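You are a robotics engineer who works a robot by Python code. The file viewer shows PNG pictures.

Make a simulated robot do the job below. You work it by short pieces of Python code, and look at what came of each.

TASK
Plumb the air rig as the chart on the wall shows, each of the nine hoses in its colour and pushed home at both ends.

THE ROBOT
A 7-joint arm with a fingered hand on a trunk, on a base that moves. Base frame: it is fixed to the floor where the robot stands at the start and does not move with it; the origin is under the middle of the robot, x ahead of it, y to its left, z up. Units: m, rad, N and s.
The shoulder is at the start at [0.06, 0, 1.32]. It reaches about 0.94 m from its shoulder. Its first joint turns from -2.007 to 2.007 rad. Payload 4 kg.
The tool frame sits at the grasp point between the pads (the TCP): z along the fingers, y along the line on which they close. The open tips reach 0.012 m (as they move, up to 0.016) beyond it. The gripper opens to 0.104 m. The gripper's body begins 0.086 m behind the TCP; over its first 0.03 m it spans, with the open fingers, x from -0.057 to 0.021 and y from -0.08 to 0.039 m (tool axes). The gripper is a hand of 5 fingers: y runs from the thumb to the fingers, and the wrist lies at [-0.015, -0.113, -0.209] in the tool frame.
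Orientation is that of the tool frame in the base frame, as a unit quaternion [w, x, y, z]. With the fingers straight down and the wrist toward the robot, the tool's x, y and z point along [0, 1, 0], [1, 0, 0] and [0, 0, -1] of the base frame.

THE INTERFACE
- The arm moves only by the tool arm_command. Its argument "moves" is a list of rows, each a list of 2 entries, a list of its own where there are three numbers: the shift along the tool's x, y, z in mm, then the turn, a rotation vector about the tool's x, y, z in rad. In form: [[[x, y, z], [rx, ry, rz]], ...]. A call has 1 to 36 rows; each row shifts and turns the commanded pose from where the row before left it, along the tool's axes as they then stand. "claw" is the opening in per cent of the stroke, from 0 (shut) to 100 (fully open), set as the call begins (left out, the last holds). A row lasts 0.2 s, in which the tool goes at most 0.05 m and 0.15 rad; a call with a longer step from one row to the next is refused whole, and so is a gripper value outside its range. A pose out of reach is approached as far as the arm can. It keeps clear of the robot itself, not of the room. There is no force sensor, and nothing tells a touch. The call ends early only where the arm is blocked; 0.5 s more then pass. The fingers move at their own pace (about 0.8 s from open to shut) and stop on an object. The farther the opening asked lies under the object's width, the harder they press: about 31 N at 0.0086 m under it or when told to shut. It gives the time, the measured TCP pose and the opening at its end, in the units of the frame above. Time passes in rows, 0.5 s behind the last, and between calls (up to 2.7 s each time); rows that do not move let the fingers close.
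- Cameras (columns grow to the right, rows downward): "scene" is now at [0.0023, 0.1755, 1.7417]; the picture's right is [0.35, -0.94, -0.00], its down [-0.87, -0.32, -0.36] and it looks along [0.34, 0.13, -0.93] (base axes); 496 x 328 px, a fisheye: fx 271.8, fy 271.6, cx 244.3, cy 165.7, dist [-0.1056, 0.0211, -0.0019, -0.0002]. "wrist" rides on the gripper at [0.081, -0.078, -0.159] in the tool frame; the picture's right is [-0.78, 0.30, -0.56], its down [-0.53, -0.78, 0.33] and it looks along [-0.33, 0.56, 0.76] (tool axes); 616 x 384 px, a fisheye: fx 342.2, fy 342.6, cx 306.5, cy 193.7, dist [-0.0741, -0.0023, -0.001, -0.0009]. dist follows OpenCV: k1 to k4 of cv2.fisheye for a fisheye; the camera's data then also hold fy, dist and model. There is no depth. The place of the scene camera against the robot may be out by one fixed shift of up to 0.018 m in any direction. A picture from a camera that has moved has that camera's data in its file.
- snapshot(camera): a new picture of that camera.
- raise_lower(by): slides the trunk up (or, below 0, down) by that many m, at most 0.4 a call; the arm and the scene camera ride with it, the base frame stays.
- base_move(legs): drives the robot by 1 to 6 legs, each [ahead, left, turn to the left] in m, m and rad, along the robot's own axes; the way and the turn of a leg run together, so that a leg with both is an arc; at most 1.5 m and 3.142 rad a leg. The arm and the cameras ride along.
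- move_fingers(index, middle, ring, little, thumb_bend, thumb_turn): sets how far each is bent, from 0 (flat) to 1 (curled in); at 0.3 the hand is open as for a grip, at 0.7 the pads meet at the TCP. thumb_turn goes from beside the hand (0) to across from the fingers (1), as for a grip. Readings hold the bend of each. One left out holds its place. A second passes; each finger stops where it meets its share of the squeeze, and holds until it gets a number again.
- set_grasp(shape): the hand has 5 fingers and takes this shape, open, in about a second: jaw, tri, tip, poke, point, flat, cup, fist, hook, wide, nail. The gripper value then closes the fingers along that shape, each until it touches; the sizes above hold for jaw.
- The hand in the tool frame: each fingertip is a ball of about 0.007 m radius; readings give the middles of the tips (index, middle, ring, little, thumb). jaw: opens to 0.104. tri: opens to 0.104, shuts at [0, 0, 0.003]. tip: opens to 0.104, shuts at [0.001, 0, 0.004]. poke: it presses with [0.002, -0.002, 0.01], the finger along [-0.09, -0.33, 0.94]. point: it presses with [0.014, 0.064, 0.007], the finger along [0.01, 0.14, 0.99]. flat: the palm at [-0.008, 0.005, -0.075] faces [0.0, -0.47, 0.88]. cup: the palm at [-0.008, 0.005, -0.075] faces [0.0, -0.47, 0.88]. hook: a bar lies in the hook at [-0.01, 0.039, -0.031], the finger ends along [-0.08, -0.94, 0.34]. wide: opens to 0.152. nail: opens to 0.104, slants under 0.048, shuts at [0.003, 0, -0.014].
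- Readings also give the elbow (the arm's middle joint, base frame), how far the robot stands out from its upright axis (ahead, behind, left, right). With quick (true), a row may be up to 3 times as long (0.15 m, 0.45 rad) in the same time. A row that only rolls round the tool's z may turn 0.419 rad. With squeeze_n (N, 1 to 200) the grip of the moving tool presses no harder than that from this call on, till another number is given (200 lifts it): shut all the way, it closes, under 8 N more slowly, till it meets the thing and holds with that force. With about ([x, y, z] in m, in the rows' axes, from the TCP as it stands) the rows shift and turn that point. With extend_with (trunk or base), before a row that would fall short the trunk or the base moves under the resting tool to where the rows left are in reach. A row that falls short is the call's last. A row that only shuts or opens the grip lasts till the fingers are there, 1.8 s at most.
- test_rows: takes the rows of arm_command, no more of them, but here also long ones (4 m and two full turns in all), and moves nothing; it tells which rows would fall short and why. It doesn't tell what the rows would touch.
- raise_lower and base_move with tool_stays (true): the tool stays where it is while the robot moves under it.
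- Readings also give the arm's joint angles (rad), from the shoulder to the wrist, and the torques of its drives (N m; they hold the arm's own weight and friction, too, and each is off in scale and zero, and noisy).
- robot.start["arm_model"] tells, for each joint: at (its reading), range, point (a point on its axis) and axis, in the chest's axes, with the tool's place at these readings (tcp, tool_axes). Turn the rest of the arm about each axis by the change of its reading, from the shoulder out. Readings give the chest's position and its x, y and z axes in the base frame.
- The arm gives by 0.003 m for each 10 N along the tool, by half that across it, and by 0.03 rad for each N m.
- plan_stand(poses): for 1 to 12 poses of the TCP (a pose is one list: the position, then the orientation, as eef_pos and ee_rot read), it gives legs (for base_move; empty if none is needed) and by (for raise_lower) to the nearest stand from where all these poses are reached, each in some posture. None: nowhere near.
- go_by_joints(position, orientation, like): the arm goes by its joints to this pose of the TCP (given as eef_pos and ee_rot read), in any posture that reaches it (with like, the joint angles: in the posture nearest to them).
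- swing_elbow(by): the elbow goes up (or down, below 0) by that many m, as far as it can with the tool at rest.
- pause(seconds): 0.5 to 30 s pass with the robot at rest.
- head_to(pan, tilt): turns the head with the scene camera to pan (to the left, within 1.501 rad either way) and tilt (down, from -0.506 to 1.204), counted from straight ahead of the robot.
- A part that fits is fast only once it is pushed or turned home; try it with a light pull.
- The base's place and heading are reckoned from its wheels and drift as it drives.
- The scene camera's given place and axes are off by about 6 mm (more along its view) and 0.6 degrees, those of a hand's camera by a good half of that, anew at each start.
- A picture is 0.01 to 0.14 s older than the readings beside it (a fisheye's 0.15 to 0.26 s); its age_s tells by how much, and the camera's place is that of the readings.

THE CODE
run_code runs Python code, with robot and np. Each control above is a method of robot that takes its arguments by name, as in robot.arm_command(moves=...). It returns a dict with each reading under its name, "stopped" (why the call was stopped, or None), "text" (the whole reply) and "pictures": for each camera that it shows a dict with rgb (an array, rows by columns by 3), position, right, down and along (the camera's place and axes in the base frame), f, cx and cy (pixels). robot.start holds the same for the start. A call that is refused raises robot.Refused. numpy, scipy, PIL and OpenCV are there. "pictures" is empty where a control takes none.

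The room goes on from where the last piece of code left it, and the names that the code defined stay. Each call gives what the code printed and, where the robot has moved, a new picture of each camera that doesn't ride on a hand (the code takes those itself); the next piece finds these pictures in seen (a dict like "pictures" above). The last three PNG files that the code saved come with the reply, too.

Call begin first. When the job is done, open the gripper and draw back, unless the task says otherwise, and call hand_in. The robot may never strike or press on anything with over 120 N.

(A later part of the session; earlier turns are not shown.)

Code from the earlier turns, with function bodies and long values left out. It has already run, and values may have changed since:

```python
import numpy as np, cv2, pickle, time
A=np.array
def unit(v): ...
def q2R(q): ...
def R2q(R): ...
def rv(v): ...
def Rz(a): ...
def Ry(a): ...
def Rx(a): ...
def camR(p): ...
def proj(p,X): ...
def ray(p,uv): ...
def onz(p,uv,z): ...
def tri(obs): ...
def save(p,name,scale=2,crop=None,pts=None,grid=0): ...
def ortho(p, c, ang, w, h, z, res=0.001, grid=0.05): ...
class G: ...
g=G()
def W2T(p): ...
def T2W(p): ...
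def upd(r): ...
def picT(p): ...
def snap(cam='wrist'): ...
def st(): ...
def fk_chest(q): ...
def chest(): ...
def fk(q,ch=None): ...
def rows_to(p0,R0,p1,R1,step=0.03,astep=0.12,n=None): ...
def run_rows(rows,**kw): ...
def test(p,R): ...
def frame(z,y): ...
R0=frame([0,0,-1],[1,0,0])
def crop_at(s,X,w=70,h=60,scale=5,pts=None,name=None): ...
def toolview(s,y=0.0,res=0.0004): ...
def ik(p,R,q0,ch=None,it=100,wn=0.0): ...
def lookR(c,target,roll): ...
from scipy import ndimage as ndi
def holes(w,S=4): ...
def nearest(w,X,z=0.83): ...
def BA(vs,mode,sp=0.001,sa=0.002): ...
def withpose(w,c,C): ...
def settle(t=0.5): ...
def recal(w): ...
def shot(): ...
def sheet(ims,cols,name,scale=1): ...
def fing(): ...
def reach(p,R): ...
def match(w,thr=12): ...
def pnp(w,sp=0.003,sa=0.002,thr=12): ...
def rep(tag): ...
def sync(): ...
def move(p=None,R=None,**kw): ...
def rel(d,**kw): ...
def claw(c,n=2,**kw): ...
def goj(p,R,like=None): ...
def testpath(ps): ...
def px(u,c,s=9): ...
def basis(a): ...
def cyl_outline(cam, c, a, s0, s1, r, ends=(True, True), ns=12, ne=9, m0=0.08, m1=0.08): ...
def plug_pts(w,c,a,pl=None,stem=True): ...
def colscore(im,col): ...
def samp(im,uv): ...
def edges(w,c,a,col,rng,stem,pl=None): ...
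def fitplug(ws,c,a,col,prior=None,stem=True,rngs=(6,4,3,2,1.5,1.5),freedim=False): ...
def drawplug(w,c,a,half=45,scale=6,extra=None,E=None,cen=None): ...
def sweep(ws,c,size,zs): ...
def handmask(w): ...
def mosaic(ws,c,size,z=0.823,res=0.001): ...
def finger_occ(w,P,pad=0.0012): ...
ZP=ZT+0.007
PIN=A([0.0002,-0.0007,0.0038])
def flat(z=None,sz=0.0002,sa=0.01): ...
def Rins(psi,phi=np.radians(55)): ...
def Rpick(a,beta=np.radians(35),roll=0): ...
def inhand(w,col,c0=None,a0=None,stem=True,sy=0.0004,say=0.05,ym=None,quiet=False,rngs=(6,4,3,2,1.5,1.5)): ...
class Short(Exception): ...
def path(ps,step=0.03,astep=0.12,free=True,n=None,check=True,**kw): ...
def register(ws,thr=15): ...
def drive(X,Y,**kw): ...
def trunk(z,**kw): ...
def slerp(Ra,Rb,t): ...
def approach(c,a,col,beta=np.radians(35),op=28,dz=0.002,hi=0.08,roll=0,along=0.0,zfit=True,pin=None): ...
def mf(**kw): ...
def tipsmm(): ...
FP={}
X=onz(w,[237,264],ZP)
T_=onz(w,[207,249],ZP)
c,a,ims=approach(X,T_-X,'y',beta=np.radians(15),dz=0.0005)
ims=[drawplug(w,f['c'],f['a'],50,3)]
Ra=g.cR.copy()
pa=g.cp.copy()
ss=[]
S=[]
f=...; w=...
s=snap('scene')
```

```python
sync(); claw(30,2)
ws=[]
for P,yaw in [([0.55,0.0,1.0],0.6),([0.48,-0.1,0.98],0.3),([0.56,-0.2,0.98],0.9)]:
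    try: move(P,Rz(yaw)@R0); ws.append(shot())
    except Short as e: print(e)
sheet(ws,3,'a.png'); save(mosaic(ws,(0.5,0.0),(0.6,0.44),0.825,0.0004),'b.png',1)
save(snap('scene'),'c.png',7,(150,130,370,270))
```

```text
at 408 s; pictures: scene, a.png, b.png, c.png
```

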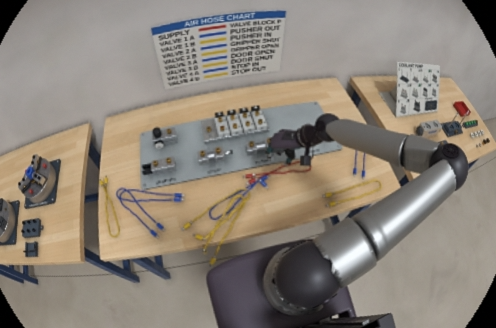

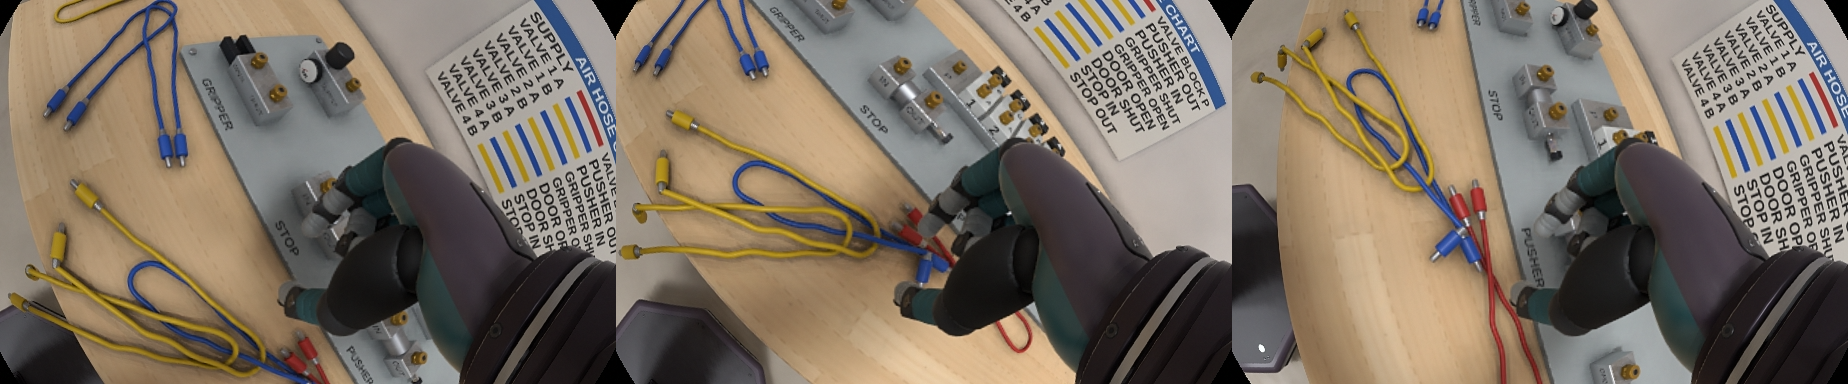

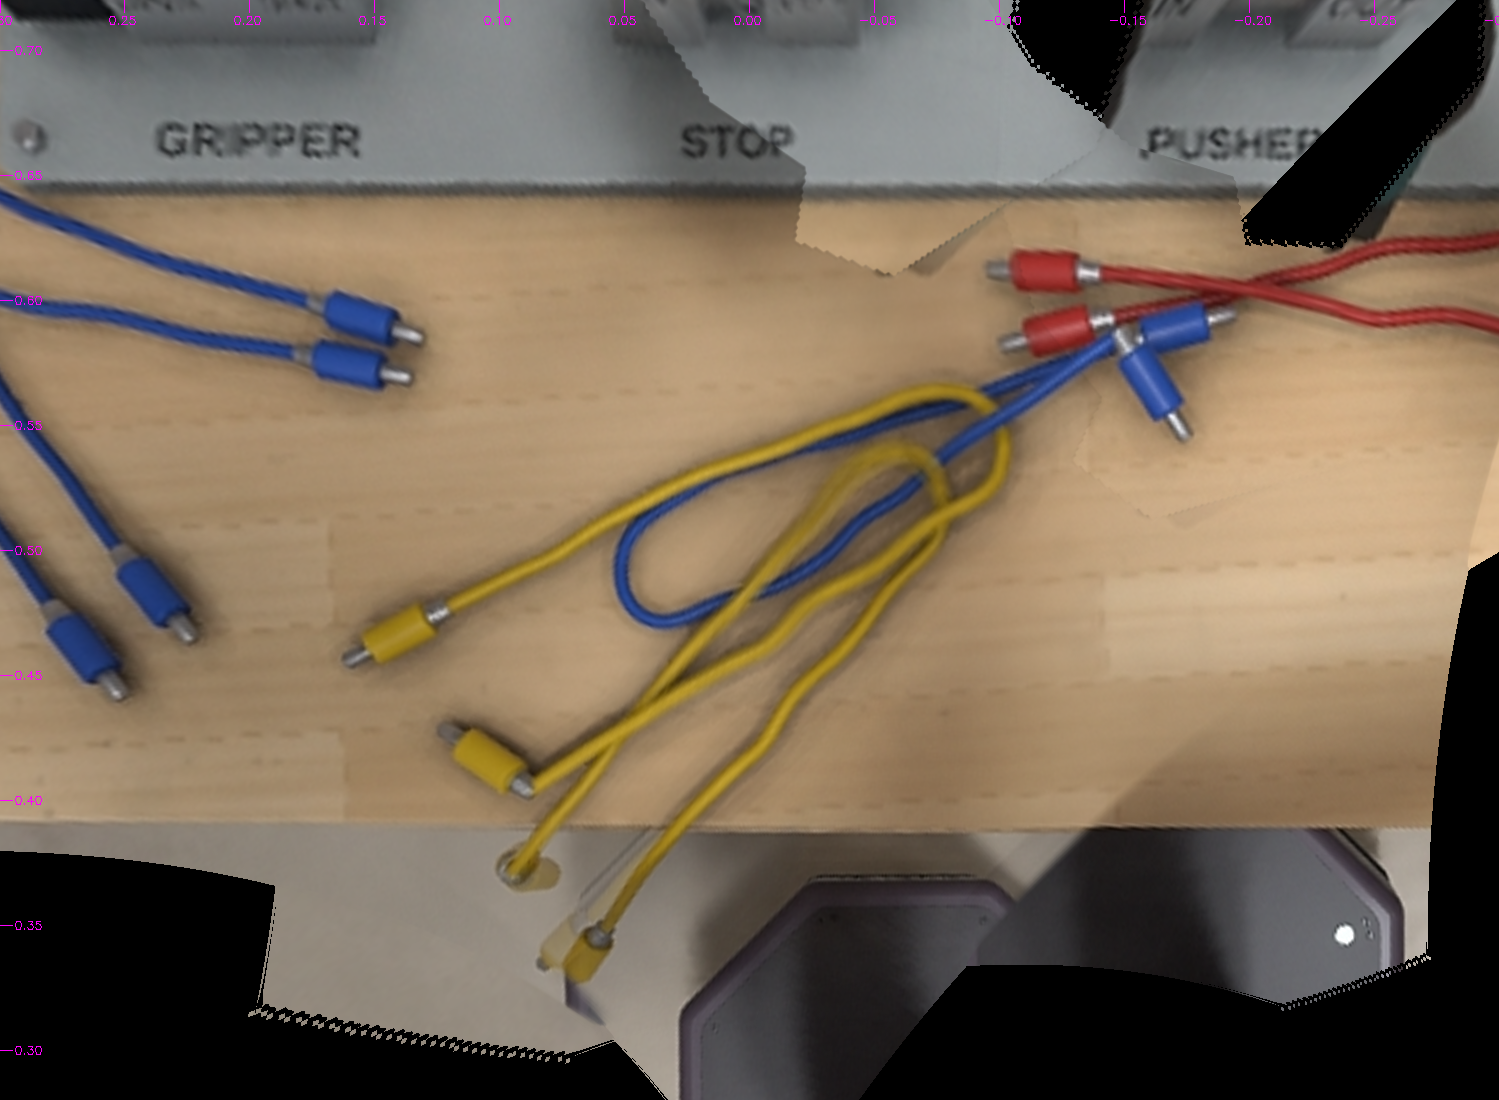

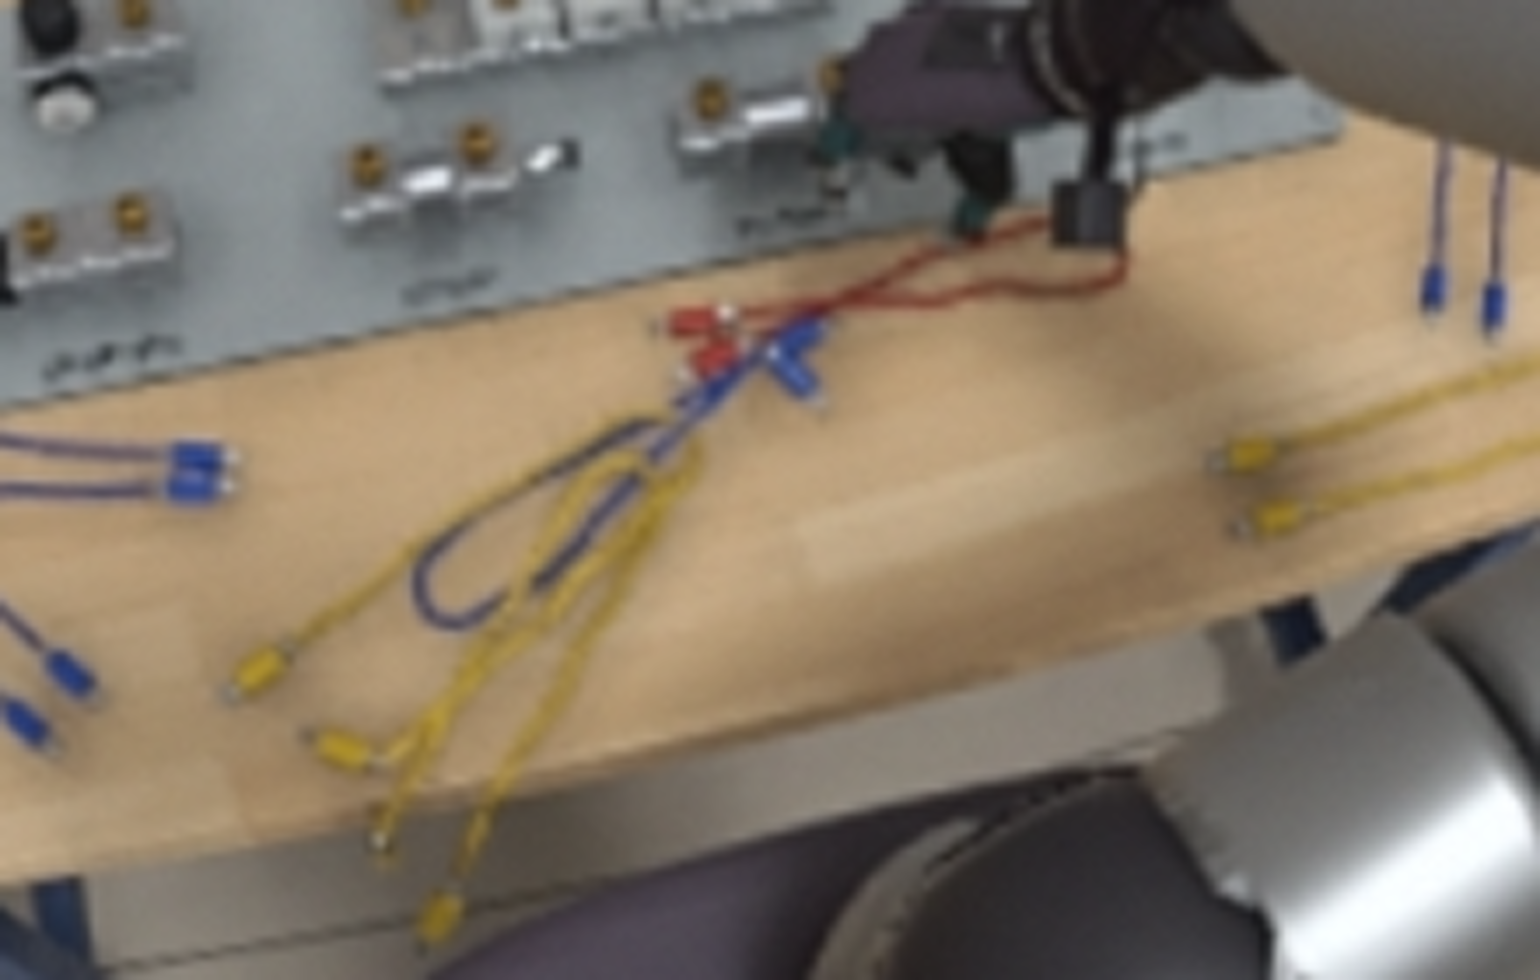

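```python
ims=[]
for w_ in ws:
    u,v=proj(w_,[0.37,0.07,0.81]); ims.append(save(w_,None,6,(max(u-45,0),v-55,max(u-45,0)+100,v+55),grid=10))
sheet(ims,3,'a.png')
ims=[]
for w_ in ws[1:]:
    u,v=proj(w_,[0.53,-0.06,0.825]); ims.append(save(w_,None,6,(u-80,v-70,u+70,v+70)))
sheet(ims,2,'b.png')
```

```text
at 408 s; pictures: a.png, b.png
```

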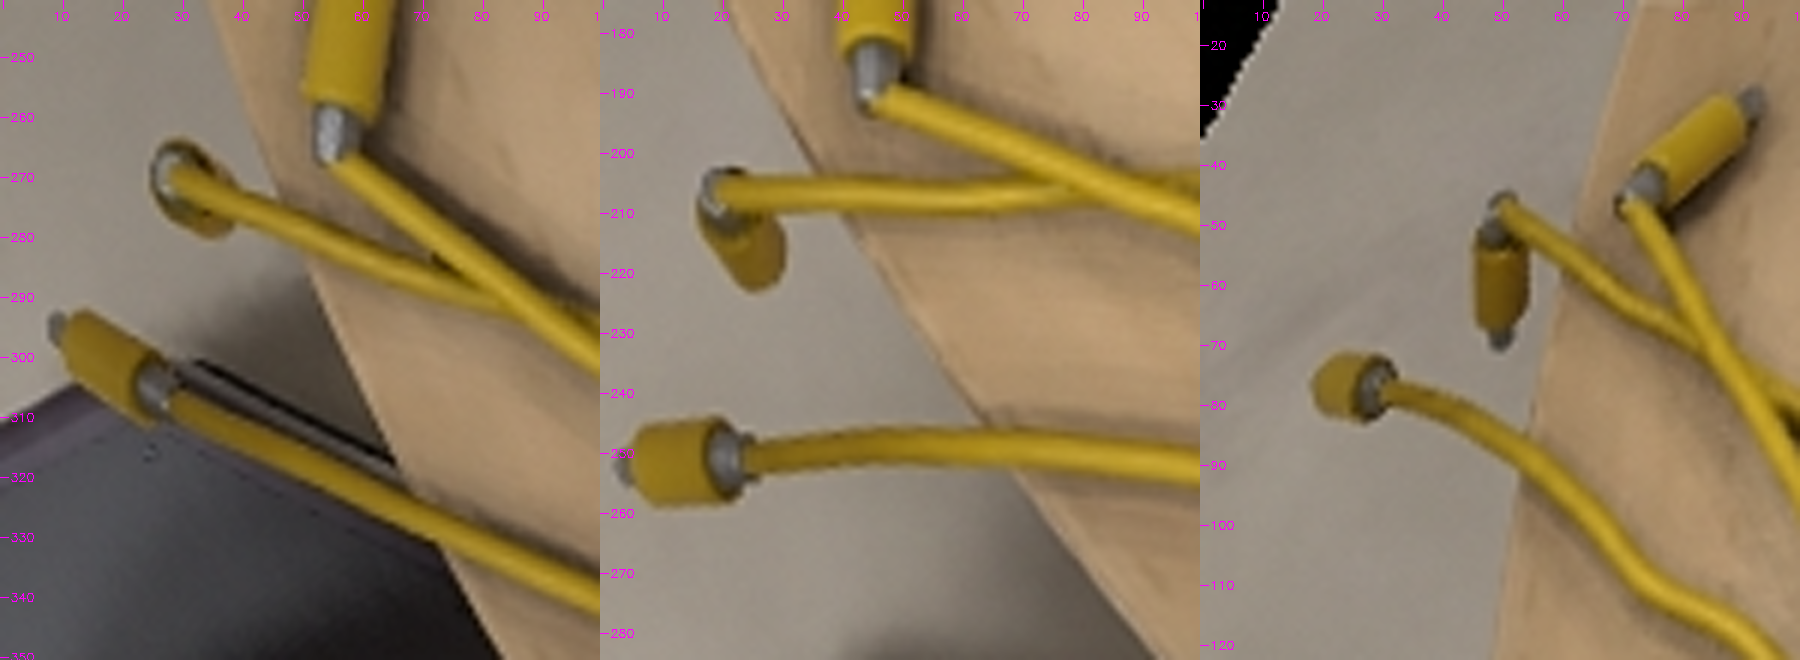

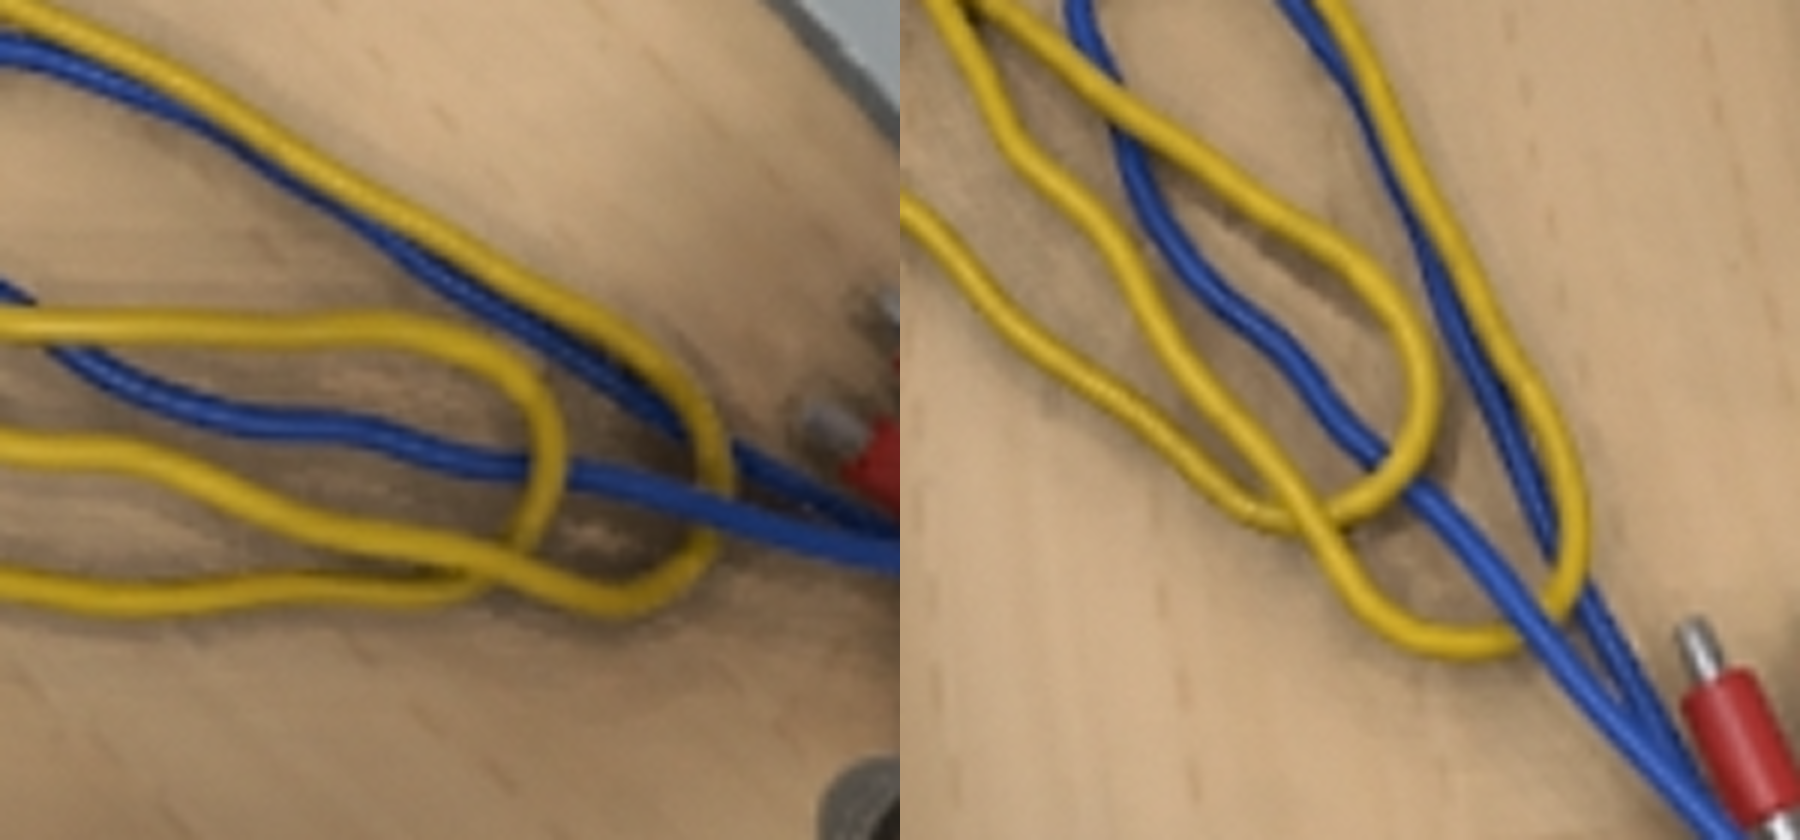

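```python
lib14=r'''
def mf(**kw):
    return upd(robot.move_fingers(**{k:float(v) for k,v in kw.items()}))
def tipsmm(k=(0,1,4)): return (A(g.last['fingertips'])[list(k)]*1000).round(1).tolist()
'''
open('lib.py','a').write(lib14); exec(lib14)
move([0.55,-0.35,1.0],Rpick([0,1,0]))
upd(robot.set_grasp(shape='tri')); claw(28,3,squeeze_n=15); print(tipsmm())
for k in range(3):
    mf(index=0.59,middle=0.0,ring=1,little=1,thumb_bend=0.59,thumb_turn=0.96); print(g.last['bend'],tipsmm(range(5)))
for b in [0.1,0.15,0.2,0.0]:
    mf(middle=b); print(b,g.last['bend'],tipsmm())
for tt in [0.95,0.94,0.96]:
    mf(index=0.64,thumb_bend=0.65,thumb_turn=tt); print(tt,g.last['bend'],tipsmm())
mf(index=0.59,thumb_bend=0.59); print(g.last['bend'],tipsmm())
w=shot(); save(w,'a.png',2)
```

```text
[[9.7, 22.0, 4.2], [-8.9, 21.1, 3.1], [0.4, -22.6, 3.3]]
[0.59, 0.31, 1.0, 1.0, 0.56, 0.98] [[5.8, 22.1, 4.4], [-10.9, 56.8, 4.9], [-25.2, -10.2, -61.6], [-36.5, -9.8, -67.4], [5.0, -22.7, 3.0]]
[0.59, 0.1, 1.0, 1.0, 0.51, 0.98] [[5.8, 22.1, 4.4], [-11.4, 91.7, -11.4], [-25.2, -10.2, -61.6], [-36.5, -9.8, -67.4], [5.0, -22.7, 3.0]]
[0.59, 0.04, 1.0, 1.0, 0.52, 0.97] [[5.8, 22.1, 4.4], [-11.6, 100.7, -16.0], [-25.2, -10.2, -61.6], [-36.5, -9.8, -67.4], [5.7, -22.8, 2.2]]
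0.1 [0.59, 0.1, 1.0, 1.0, 0.51, 0.97] [[5.8, 22.1, 4.4], [-10.8, 92.4, -8.4], [5.9, -23.6, 3.9]]
0.15 [0.59, 0.15, 1.0, 1.0, 0.51, 0.97] [[5.8, 22.1, 4.4], [-11.1, 85.2, -3.4], [5.9, -23.6, 3.9]]
0.2 [0.59, 0.2, 1.0, 1.0, 0.52, 0.98] [[5.8, 22.1, 4.4], [-10.8, 75.9, -0.4], [6.4, -23.5, 3.2]]
0.0 [0.59, 0.06, 1.0, 1.0, 0.51, 0.98] [[5.8, 22.1, 4.4], [-11.2, 98.1, -12.5], [5.5, -24.2, 3.1]]
0.95 [0.64, 0.0, 1.0, 1.0, 0.47, 0.98] [[5.9, 14.9, 3.9], [-11.2, 105.9, -20.0], [5.3, -15.3, 3.8]]
0.94 [0.64, 0.0, 1.0, 1.0, 0.47, 0.97] [[5.9, 14.9, 3.9], [-11.2, 105.9, -20.0], [8.2, -14.7, 3.0]]
0.96 [0.64, 0.0, 1.0, 1.0, 0.47, 0.98] [[5.9, 14.9, 3.9], [-11.2, 105.9, -20.0], [5.8, -14.8, 2.0]]
[0.59, 0.0, 1.0, 1.0, 0.54, 0.98] [[5.7, 22.1, 4.0], [-11.2, 105.9, -20.0], [5.8, -22.4, 3.1]]
at 426 s; pictures: scene, a.png
```

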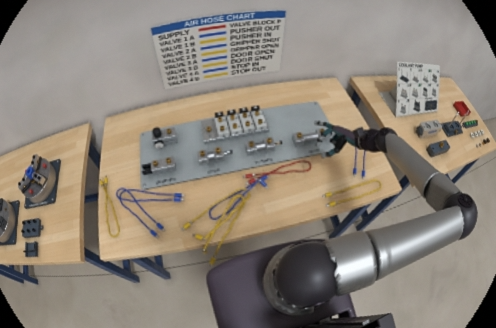

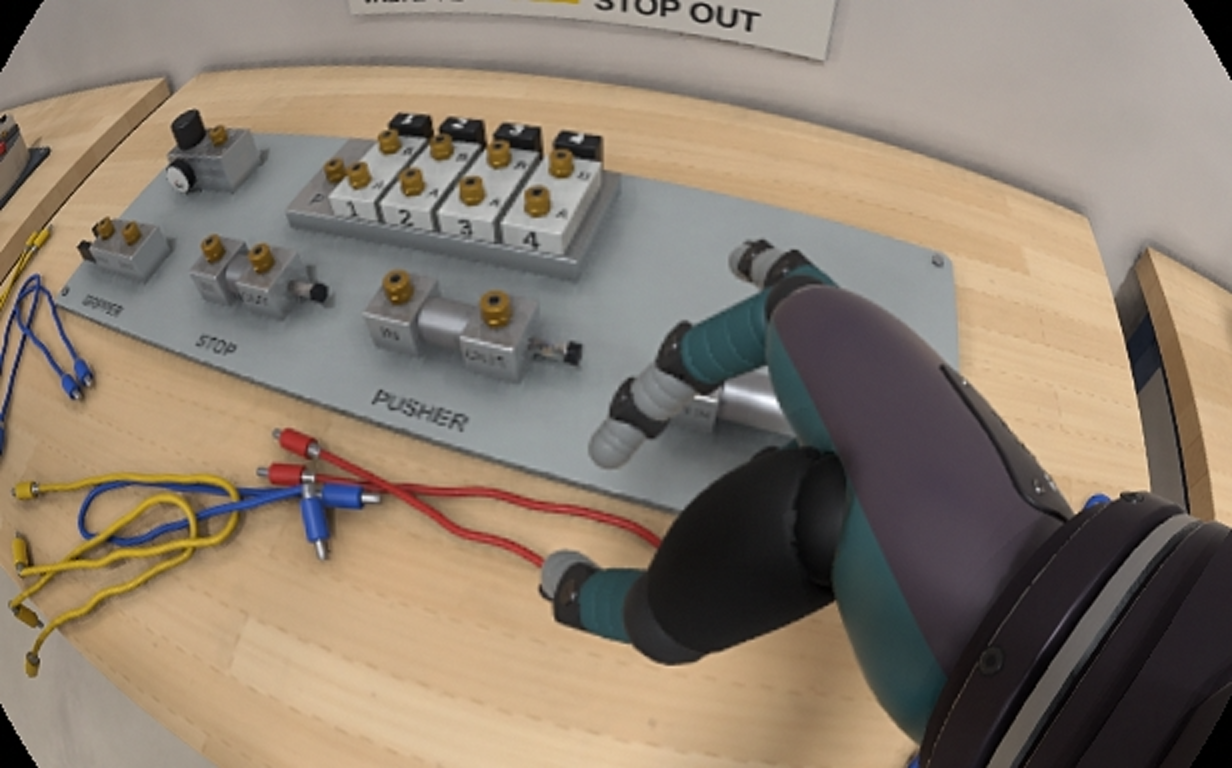

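```python
lib15=r'''
PINF=A([0.0058,0.0,0.0037])
def approach(c,a,col,beta=np.radians(30),dz=0.002,hi=0.06,along=0.0,pin=None,pr=None,look=(0.012,0.006)):
    pin=PINF if pin is None else pin
    c=A(c,float); a=unit(a); R=Rpick(a,beta); p=c+a*along-R@pin
    path([(p+[0,0,hi],R)]); move(p+[0,0,look[0]],R); ims=[]
    for k in range(2):
        w=shot(); f=fitplug([w],c,a,col,pr or flat(c[2]),rngs=(9,6,4,3,2,1.5,1.5)); ims.append(drawplug(w,f['c'],f['a'],50,3,E=f['E'][0]))
        print('plug',f['c'],f['a'].round(3),f['n'],f['nall'],round(f['rms'],2))
        if f['n']<20: sheet(ims+[w],2,'a.png'); raise Short('bad fit')
        c2=f['c']; a=unit(f['a']*[1,1,0]) if pr is None else f['a']; R=Rpick(a,beta)
        if k==0: c=c2; p=c+a*along-R@pin; move(p+[0,0,look[1]],R)
        else: c=A([(c[0]+c2[0])/2,(c[1]+c2[1])/2,c[2]]); p=c+a*along-R@pin; move(p+[0,0,dz],R,free=False)
    return c,a,ims
'''
open('lib.py','a').write(lib15); exec(lib15)
c,a,ims=approach([0.46,-0.389,ZP],[-0.03,1,0],'y',along=0.004,dz=0.0018)
print(g.last['joint torques'],tipsmm())
mf(index=0.73,thumb_bend=0.73); print(g.last['bend'],tipsmm()); w=shot(); print(tipsmm())
f=fitplug([w],c,a,'y',flat()); print('flat fit',w['tR'].T@(f['c']-w['tp']),w['tR'].T@f['a'])
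f=inhand(w,'y',w['tR'].T@(f['c']-w['tp']),w['tR'].T@f['a']); ims.append(drawplug(w,f['c'],f['a'],50,3))
move(g.cp+[0.005,0,0.02],g.cR@Ry(0.1),step=0.008); w=shot(); f=inhand(w,'y',f['ct'],f['at']); ims.append(drawplug(w,f['c'],f['a'],50,3)); print(tipsmm())
for b in [0.3,0.55,0.62]:
    mf(middle=b); print(b,g.last['bend'],tipsmm())
w=shot(); f=inhand(w,'y',f['ct'],f['at']); ims.append(drawplug(w,f['c'],f['a'],50,3))
for b in [0.66,0.69,0.72]:
    mf(middle=b); print(b,g.last['bend'],tipsmm()); w=shot(); f=inhand(w,'y',f['ct'],f['at']); ims.append(drawplug(w,f['c'],f['a'],50,3))
sheet(ims,4,'a.png',1.5)
```

```text
plug [ 0.459  -0.3864  0.8274] [ 0.005  1.    -0.004] 37 41 0.3
plug [ 0.4599 -0.3881  0.8276] [-0.001  1.     0.003] 42 46 0.29
[0.66, -18.03, 6.01, 0.82, 0.34, 0.01, -0.05] [[5.7, 22.1, 4.0], [-11.2, 105.9, -20.0], [6.4, -22.3, 3.4]]
[0.69, 0.0, 1.0, 1.0, 0.44, 0.98] [[7.0, 8.7, 2.8], [-11.2, 105.9, -20.0], [5.3, -15.6, 4.6]]
[[5.8, 9.3, 3.3], [-11.2, 105.9, -20.0], [6.5, -15.7, 3.8]]
flat fit [ 0.001  -0.0029  0.0052] [ 0.8659 -0.0297  0.4993]
in hand c [ 0.7 -3.   4.8] ay 0.062 phi 47.7 n 4.6 tip [18.4 -1.5 20.9] fit 34 34 0.17 px [297.7 261.2] [261.8 250.4] open 0.0098
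in hand c [ 0.4 -4.1  4.4] ay 0.063 phi 50.0 n 3.9 tip [18.8 -2.6 19.8] fit 35 35 0.14 px [297.9 262.9] [261.6 251.3] open 0.0104
[[6.1, 7.7, 2.9], [-11.2, 105.9, -20.0], [4.9, -16.7, 4.2]]
0.3 [0.7, 0.14, 1.0, 1.0, 0.65, 0.98] [[6.1, 7.7, 2.9], [-11.9, 85.9, -3.7], [4.9, -16.7, 4.2]]
0.55 [0.7, 0.33, 1.0, 1.0, 0.64, 0.98] [[6.1, 7.7, 2.9], [-12.2, 54.8, 7.4], [4.9, -16.7, 4.2]]
0.62 [0.7, 0.55, 1.0, 1.0, 0.63, 0.98] [[6.1, 7.7, 2.9], [-11.9, 26.4, 4.9], [5.9, -17.1, 3.0]]
in hand c [ 0.2 -4.2  5.2] ay 0.113 phi 47.5 n 5.6 tip [17.8 -1.5 21.4] fit 34 34 0.18 px [297.3 263.4] [262.3 251. ] open 0.0103
0.66 [0.7, 0.65, 1.0, 1.0, 0.64, 0.98] [[6.1, 7.7, 2.9], [-12.4, 13.2, 4.7], [7.2, -16.7, 3.2]]
in hand c [ 0.7 -4.2  5.7] ay 0.143 phi 50.5 n 5.8 tip [19.  -0.8 20.8] fit 34 34 0.14 px [296.2 263.2] [261.4 248.9] open 0.0102
0.69 [0.7, 0.69, 1.0, 1.0, 0.64, 0.98] [[6.1, 7.7, 2.9], [-11.3, 8.4, 4.2], [6.1, -17.2, 2.8]]
in hand c [ 0.6 -4.6  5. ] ay 0.125 phi 50.1 n 5.2 tip [18.8 -1.6 20.2] fit 34 34 0.13 px [296.9 263.6] [261.7 249.9] open 0.0102
0.72 [0.71, 0.73, 1.0, 1.0, 0.63, 0.97] [[5.6, 5.4, 1.8], [-11.1, 0.0, -0.9], [7.4, -18.5, 4.0]]
in hand c [-0.8 -6.3  8.1] ay 0.018 phi 93.2 n 4.9 tip [23.2 -5.9  6.8] fit 26 30 0.32 px [295. 268.] [263.2 248. ] open 0.0106
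at 444 s; pictures: scene, a.png
```

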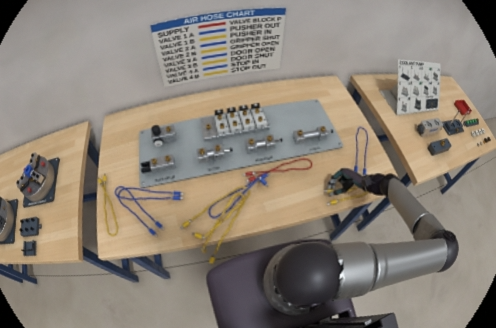

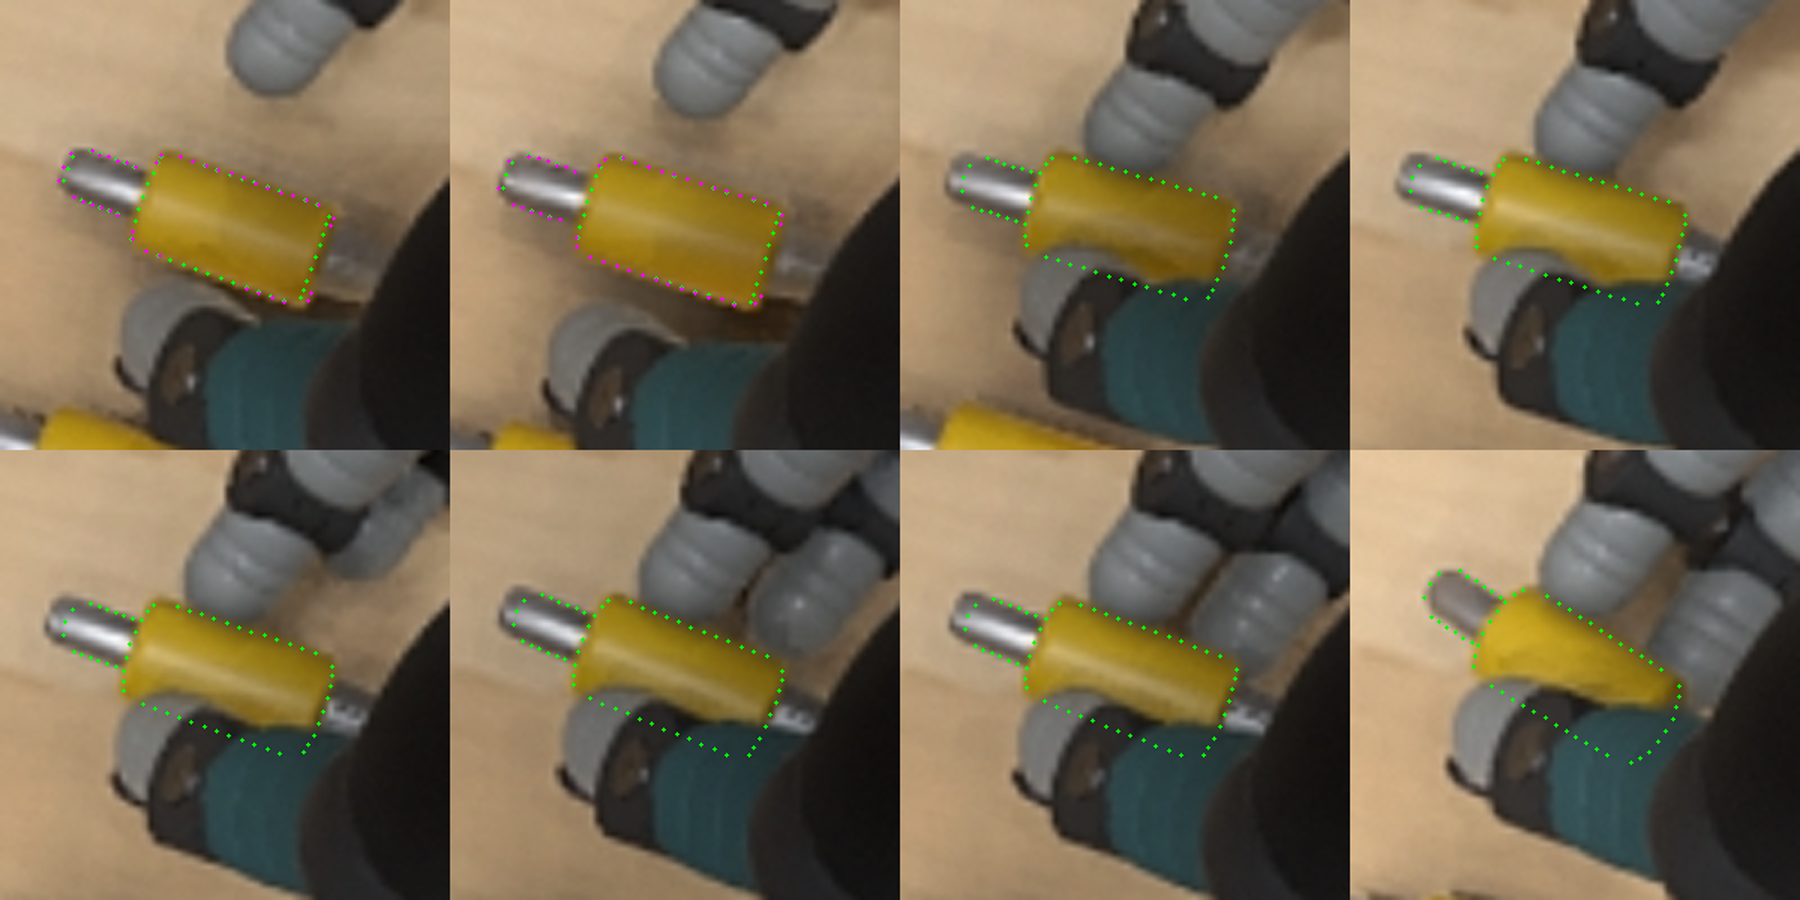

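```python
mf(middle=0.3); mf(middle=0.0); rel([0,0,-0.012],free=False); mf(index=0.54,thumb_bend=0.6,thumb_turn=0.96,middle=0); rel([0,0,0.04]); mf(index=0.55,thumb_bend=0.63,middle=0); print(tipsmm())
move(g.cp+[0.03,0,0],None); w=shot(); save(w,'a.png',2)
lib16=r'''
def findplugs(w,col,z=None):
    z=ZP if z is None else z
    cs=colscore(w['rgb'],col)>0.5; dt=ndi.distance_transform_edt(cs); yy,xx=np.nonzero(dt>1.9)
    if len(xx)==0: return []
    D=np.linalg.norm(onz(w,np.stack([xx,yy],1).astype(float),z)-w['position'],axis=1); m=np.zeros_like(cs); k=dt[yy,xx]*D/w['f']>0.0044; m[yy[k],xx[k]]=True
    lab,n=ndi.label(m); out=[]
    for i in range(n):
        yy,xx=np.nonzero(lab==i+1)
        if len(xx)<6: continue
        P=onz(w,np.stack([xx,yy],1).astype(float),z); c=P.mean(0); e,v=np.linalg.eigh(np.cov(P[:,:2].T)); a=A([*v[:,1],0]); best=None
        for sg in (1,-1):
            f=fitplug([w],c,sg*a,col,flat(z),rngs=(4,2,1.5)); b=np.cross([0,0,1],f['a'])
            S=A([f['c']-f['a']*s+b*t for s in (0.025,0.028) for t in (-0.002,0,0.002)]); hose=samp(w['cs'+col],proj(w,S)[None]).mean()
            S=A([f['c']+f['a']*s+b*t for s in (0.028,0.033) for t in (-0.002,0,0.002)]); hose-=samp(w['cs'+col],proj(w,S)[None]).mean()
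            f['score']=f['n']+25*hose
            if best is None or f['score']>best['score']: best=f
        if best['n']>=20: out.append(best); print(col,best['c'],best['a'].round(2),best['n'],round(best['score']))
    return out
'''
open('lib.py','a').write(lib16); exec(lib16)
F=findplugs(w,'y')
```

```text
[[6.7, 26.6, 3.8], [-10.7, 104.0, -17.6], [6.1, -17.9, 3.4]]
y [0.723  0.4788 0.8273] [-0.16  0.99  0.  ] 41 54
y [ 0.539  -0.0203  0.8273] [-0.4   0.92  0.  ] 30 38
y [0.4548 0.0319 0.8273] [ 0.59 -0.81  0.  ] 20 32
at 452 s; pictures: scene, a.png
```

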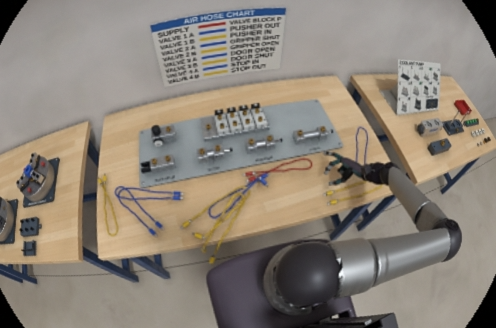

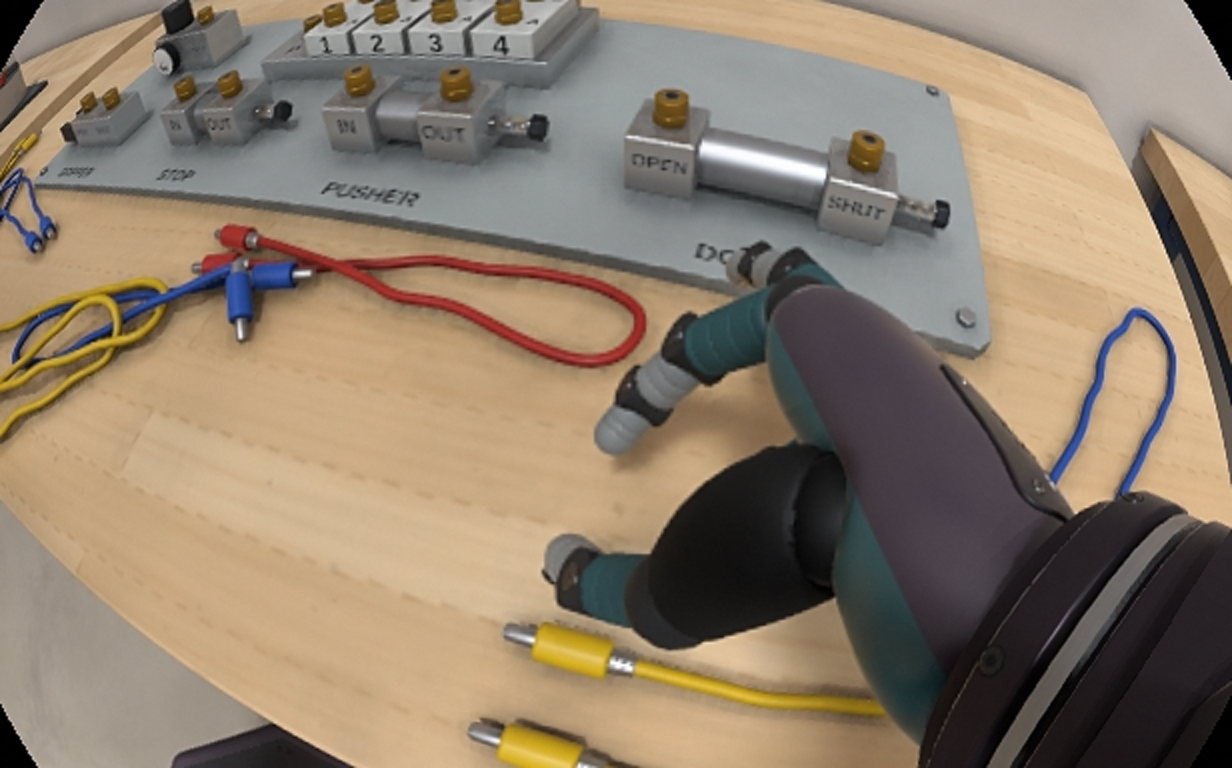

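```python
X=onz(w,[287,324],ZP); T_=onz(w,[253,315],ZP); print(X,T_)
mf(index=0.55,thumb_bend=0.65,middle=0); print(tipsmm())
PINF=A([0.006,0.006,0.0037])
c,a,ims=approach(X,T_-X,'y',beta=np.radians(37),along=0.004,dz=0.0018)
print(g.last['joint torques'],tipsmm(range(5)))
mf(index=0.68,thumb_bend=0.76); print(g.last['bend'],tipsmm()); w=shot(); print(tipsmm(),g.last['joint torques'])
f=fitplug([w],c,a,'y',flat()); print('flat fit',w['tR'].T@(f['c']-w['tp']),w['tR'].T@f['a'])
f=inhand(w,'y',w['tR'].T@(f['c']-w['tp']),w['tR'].T@f['a']); ims.append(drawplug(w,f['c'],f['a'],50,3)); keep=[w]
move(g.cp+[0.003,0,0.018],g.cR@Ry(0.1),step=0.008); w=shot(); f=inhand(w,'y',f['ct'],f['at']); ims.append(drawplug(w,f['c'],f['a'],50,3)); print(tipsmm()); keep.append(w)
for b in [0.55,0.55,0.58]:
    mf(middle=b); print(b,g.last['bend'],tipsmm())
w=shot(); f=inhand(w,'y',f['ct'],f['at']); ims.append(drawplug(w,f['c'],f['a'],50,3)); keep.append(w)
for b in [0.62,0.64,0.66]:
    mf(middle=b); print(b,g.last['bend'],tipsmm()); w=shot(); f=inhand(w,'y',f['ct'],f['at']); ims.append(drawplug(w,f['c'],f['a'],50,3)); keep.append(w)
sheet(ims,4,'a.png',1.5)
```

```text
[ 0.4598 -0.3873  0.8273] [ 0.4584 -0.3628  0.8273]
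[[6.7, 26.6, 3.8], [-10.7, 104.0, -17.6], [4.7, -14.9, 2.6]]
plug [ 0.4585 -0.386   0.8274] [-0.013  1.    -0.005] 37 37 0.22
plug [ 0.4584 -0.3861  0.8275] [-0.008  1.    -0.008] 44 48 0.26
[-0.06, -17.31, 6.14, 1.03, 0.49, 0.09, -0.11] [[6.7, 26.6, 3.8], [-10.7, 104.0, -17.6], [-25.2, -10.2, -61.6], [-36.5, -9.8, -67.4], [6.3, -14.3, 2.6]]
[0.66, 0.02, 1.0, 1.0, 0.47, 0.98] [[6.7, 11.8, 4.2], [-10.7, 104.0, -17.6], [5.5, -17.9, 2.9]]
[[7.2, 9.9, 5.2], [-10.7, 104.0, -17.6], [5.5, -17.9, 2.9]] [0.73, -17.75, 5.62, -0.7, 0.04, -0.35, -0.31]
flat fit [0.0001 0.0057 0.0031] [ 0.7845 -0.1628  0.5984]
in hand c [ 10.8  -3.4 -14.8] ay 0.052 phi 26.5 n -12.4 tip [21.5 -2.2  6.7] fit 18 22 0.44 px [302.  246.8] [268.  243.9] open 0.014
in hand c [ 10.8  -4.8 -14.8] ay 0.000 phi 26.5 n -13.1 tip [21.5 -4.8  6.7] fit 0 0 9 px [301.2 248.9] [266.4 247.8] open 0.0136
[[6.0, 8.8, 4.5], [-10.7, 104.0, -17.6], [4.7, -19.2, 3.1]]
0.55 [0.69, 0.22, 1.0, 1.0, 0.51, 0.99] [[6.0, 8.8, 4.5], [-12.4, 72.1, 3.4], [4.7, -19.2, 3.1]]
0.55 [0.69, 0.53, 1.0, 1.0, 0.6, 0.99] [[6.0, 8.8, 4.5], [-11.5, 29.9, 3.9], [4.7, -19.2, 3.1]]
0.58 [0.69, 0.57, 1.0, 1.0, 0.61, 0.99] [[6.0, 8.8, 4.5], [-11.4, 24.5, 3.7], [4.7, -19.2, 3.1]]
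in hand c [ 10.8  -4.8 -14.8] ay 0.000 phi 26.5 n -13.1 tip [21.5 -4.8  6.7] fit 0 0 9 px [301.2 248.9] [266.4 247.8] open 0.0135
0.62 [0.69, 0.62, 1.0, 1.0, 0.62, 0.99] [[6.0, 8.8, 4.5], [-10.5, 17.9, 3.9], [4.7, -19.2, 3.1]]
in hand c [ 10.8  -4.8 -14.8] ay 0.000 phi 26.5 n -13.1 tip [21.5 -4.8  6.7] fit 0 0 9 px [301.2 248.9] [266.4 247.8] open 0.0135
0.64 [0.69, 0.64, 1.0, 1.0, 0.62, 0.99] [[6.0, 8.8, 4.5], [-11.0, 15.3, 4.1], [4.7, -19.2, 3.1]]
in hand c [ 10.8  -4.8 -14.8] ay 0.000 phi 26.5 n -13.1 tip [21.5 -4.8  6.7] fit 0 0 9 px [301.2 248.9] [266.4 247.8] open 0.0135
0.66 [0.69, 0.66, 1.0, 1.0, 0.62, 0.99] [[6.0, 8.8, 4.5], [-11.4, 12.0, 5.4], [4.7, -19.2, 3.1]]
in hand c [ 10.8  -4.8 -14.8] ay 0.000 phi 26.5 n -13.1 tip [21.5 -4.8  6.7] fit 0 0 9 px [301.2 248.9] [266.4 247.8] open 0.0135
at 470 s; pictures: scene, a.png
```

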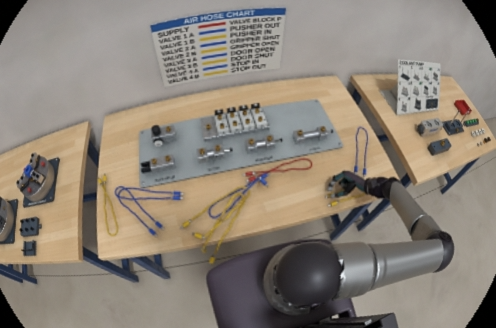

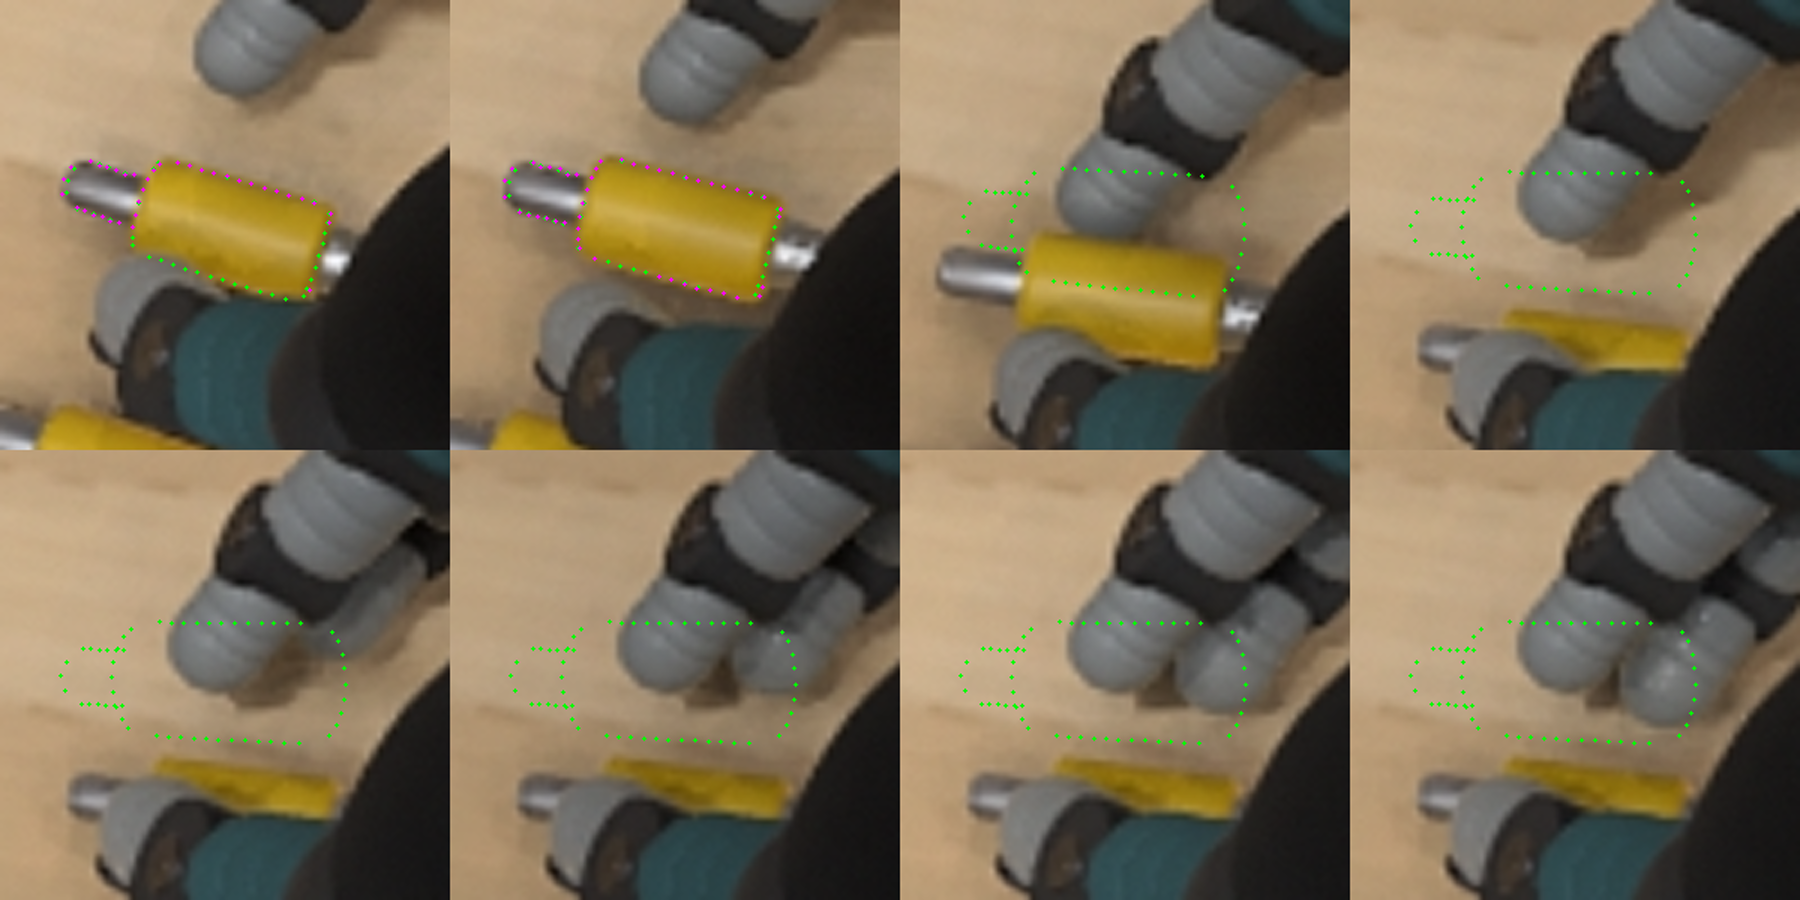

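```python
mf(middle=0.0,index=0.53); mf(middle=0.0); rel([0,0,0.02]); 
for k in range(2): mf(middle=0,index=0.53,thumb_bend=0.7,thumb_turn=0.96); print(g.last['bend'],tipsmm())
rel([0.025,0,0.0]); w=shot(); save(w,'a.png',2)
```

```text
[0.53, 0.0, 1.0, 1.0, 0.73, 0.99] [[6.4, 29.8, 3.6], [-10.7, 107.9, -22.2], [5.4, -7.6, 3.2]]
[0.53, 0.0, 1.0, 1.0, 0.73, 0.99] [[6.4, 29.8, 3.6], [-10.4, 109.4, -22.3], [5.4, -7.6, 3.2]]
at 477 s; pictures: scene, a.png
```

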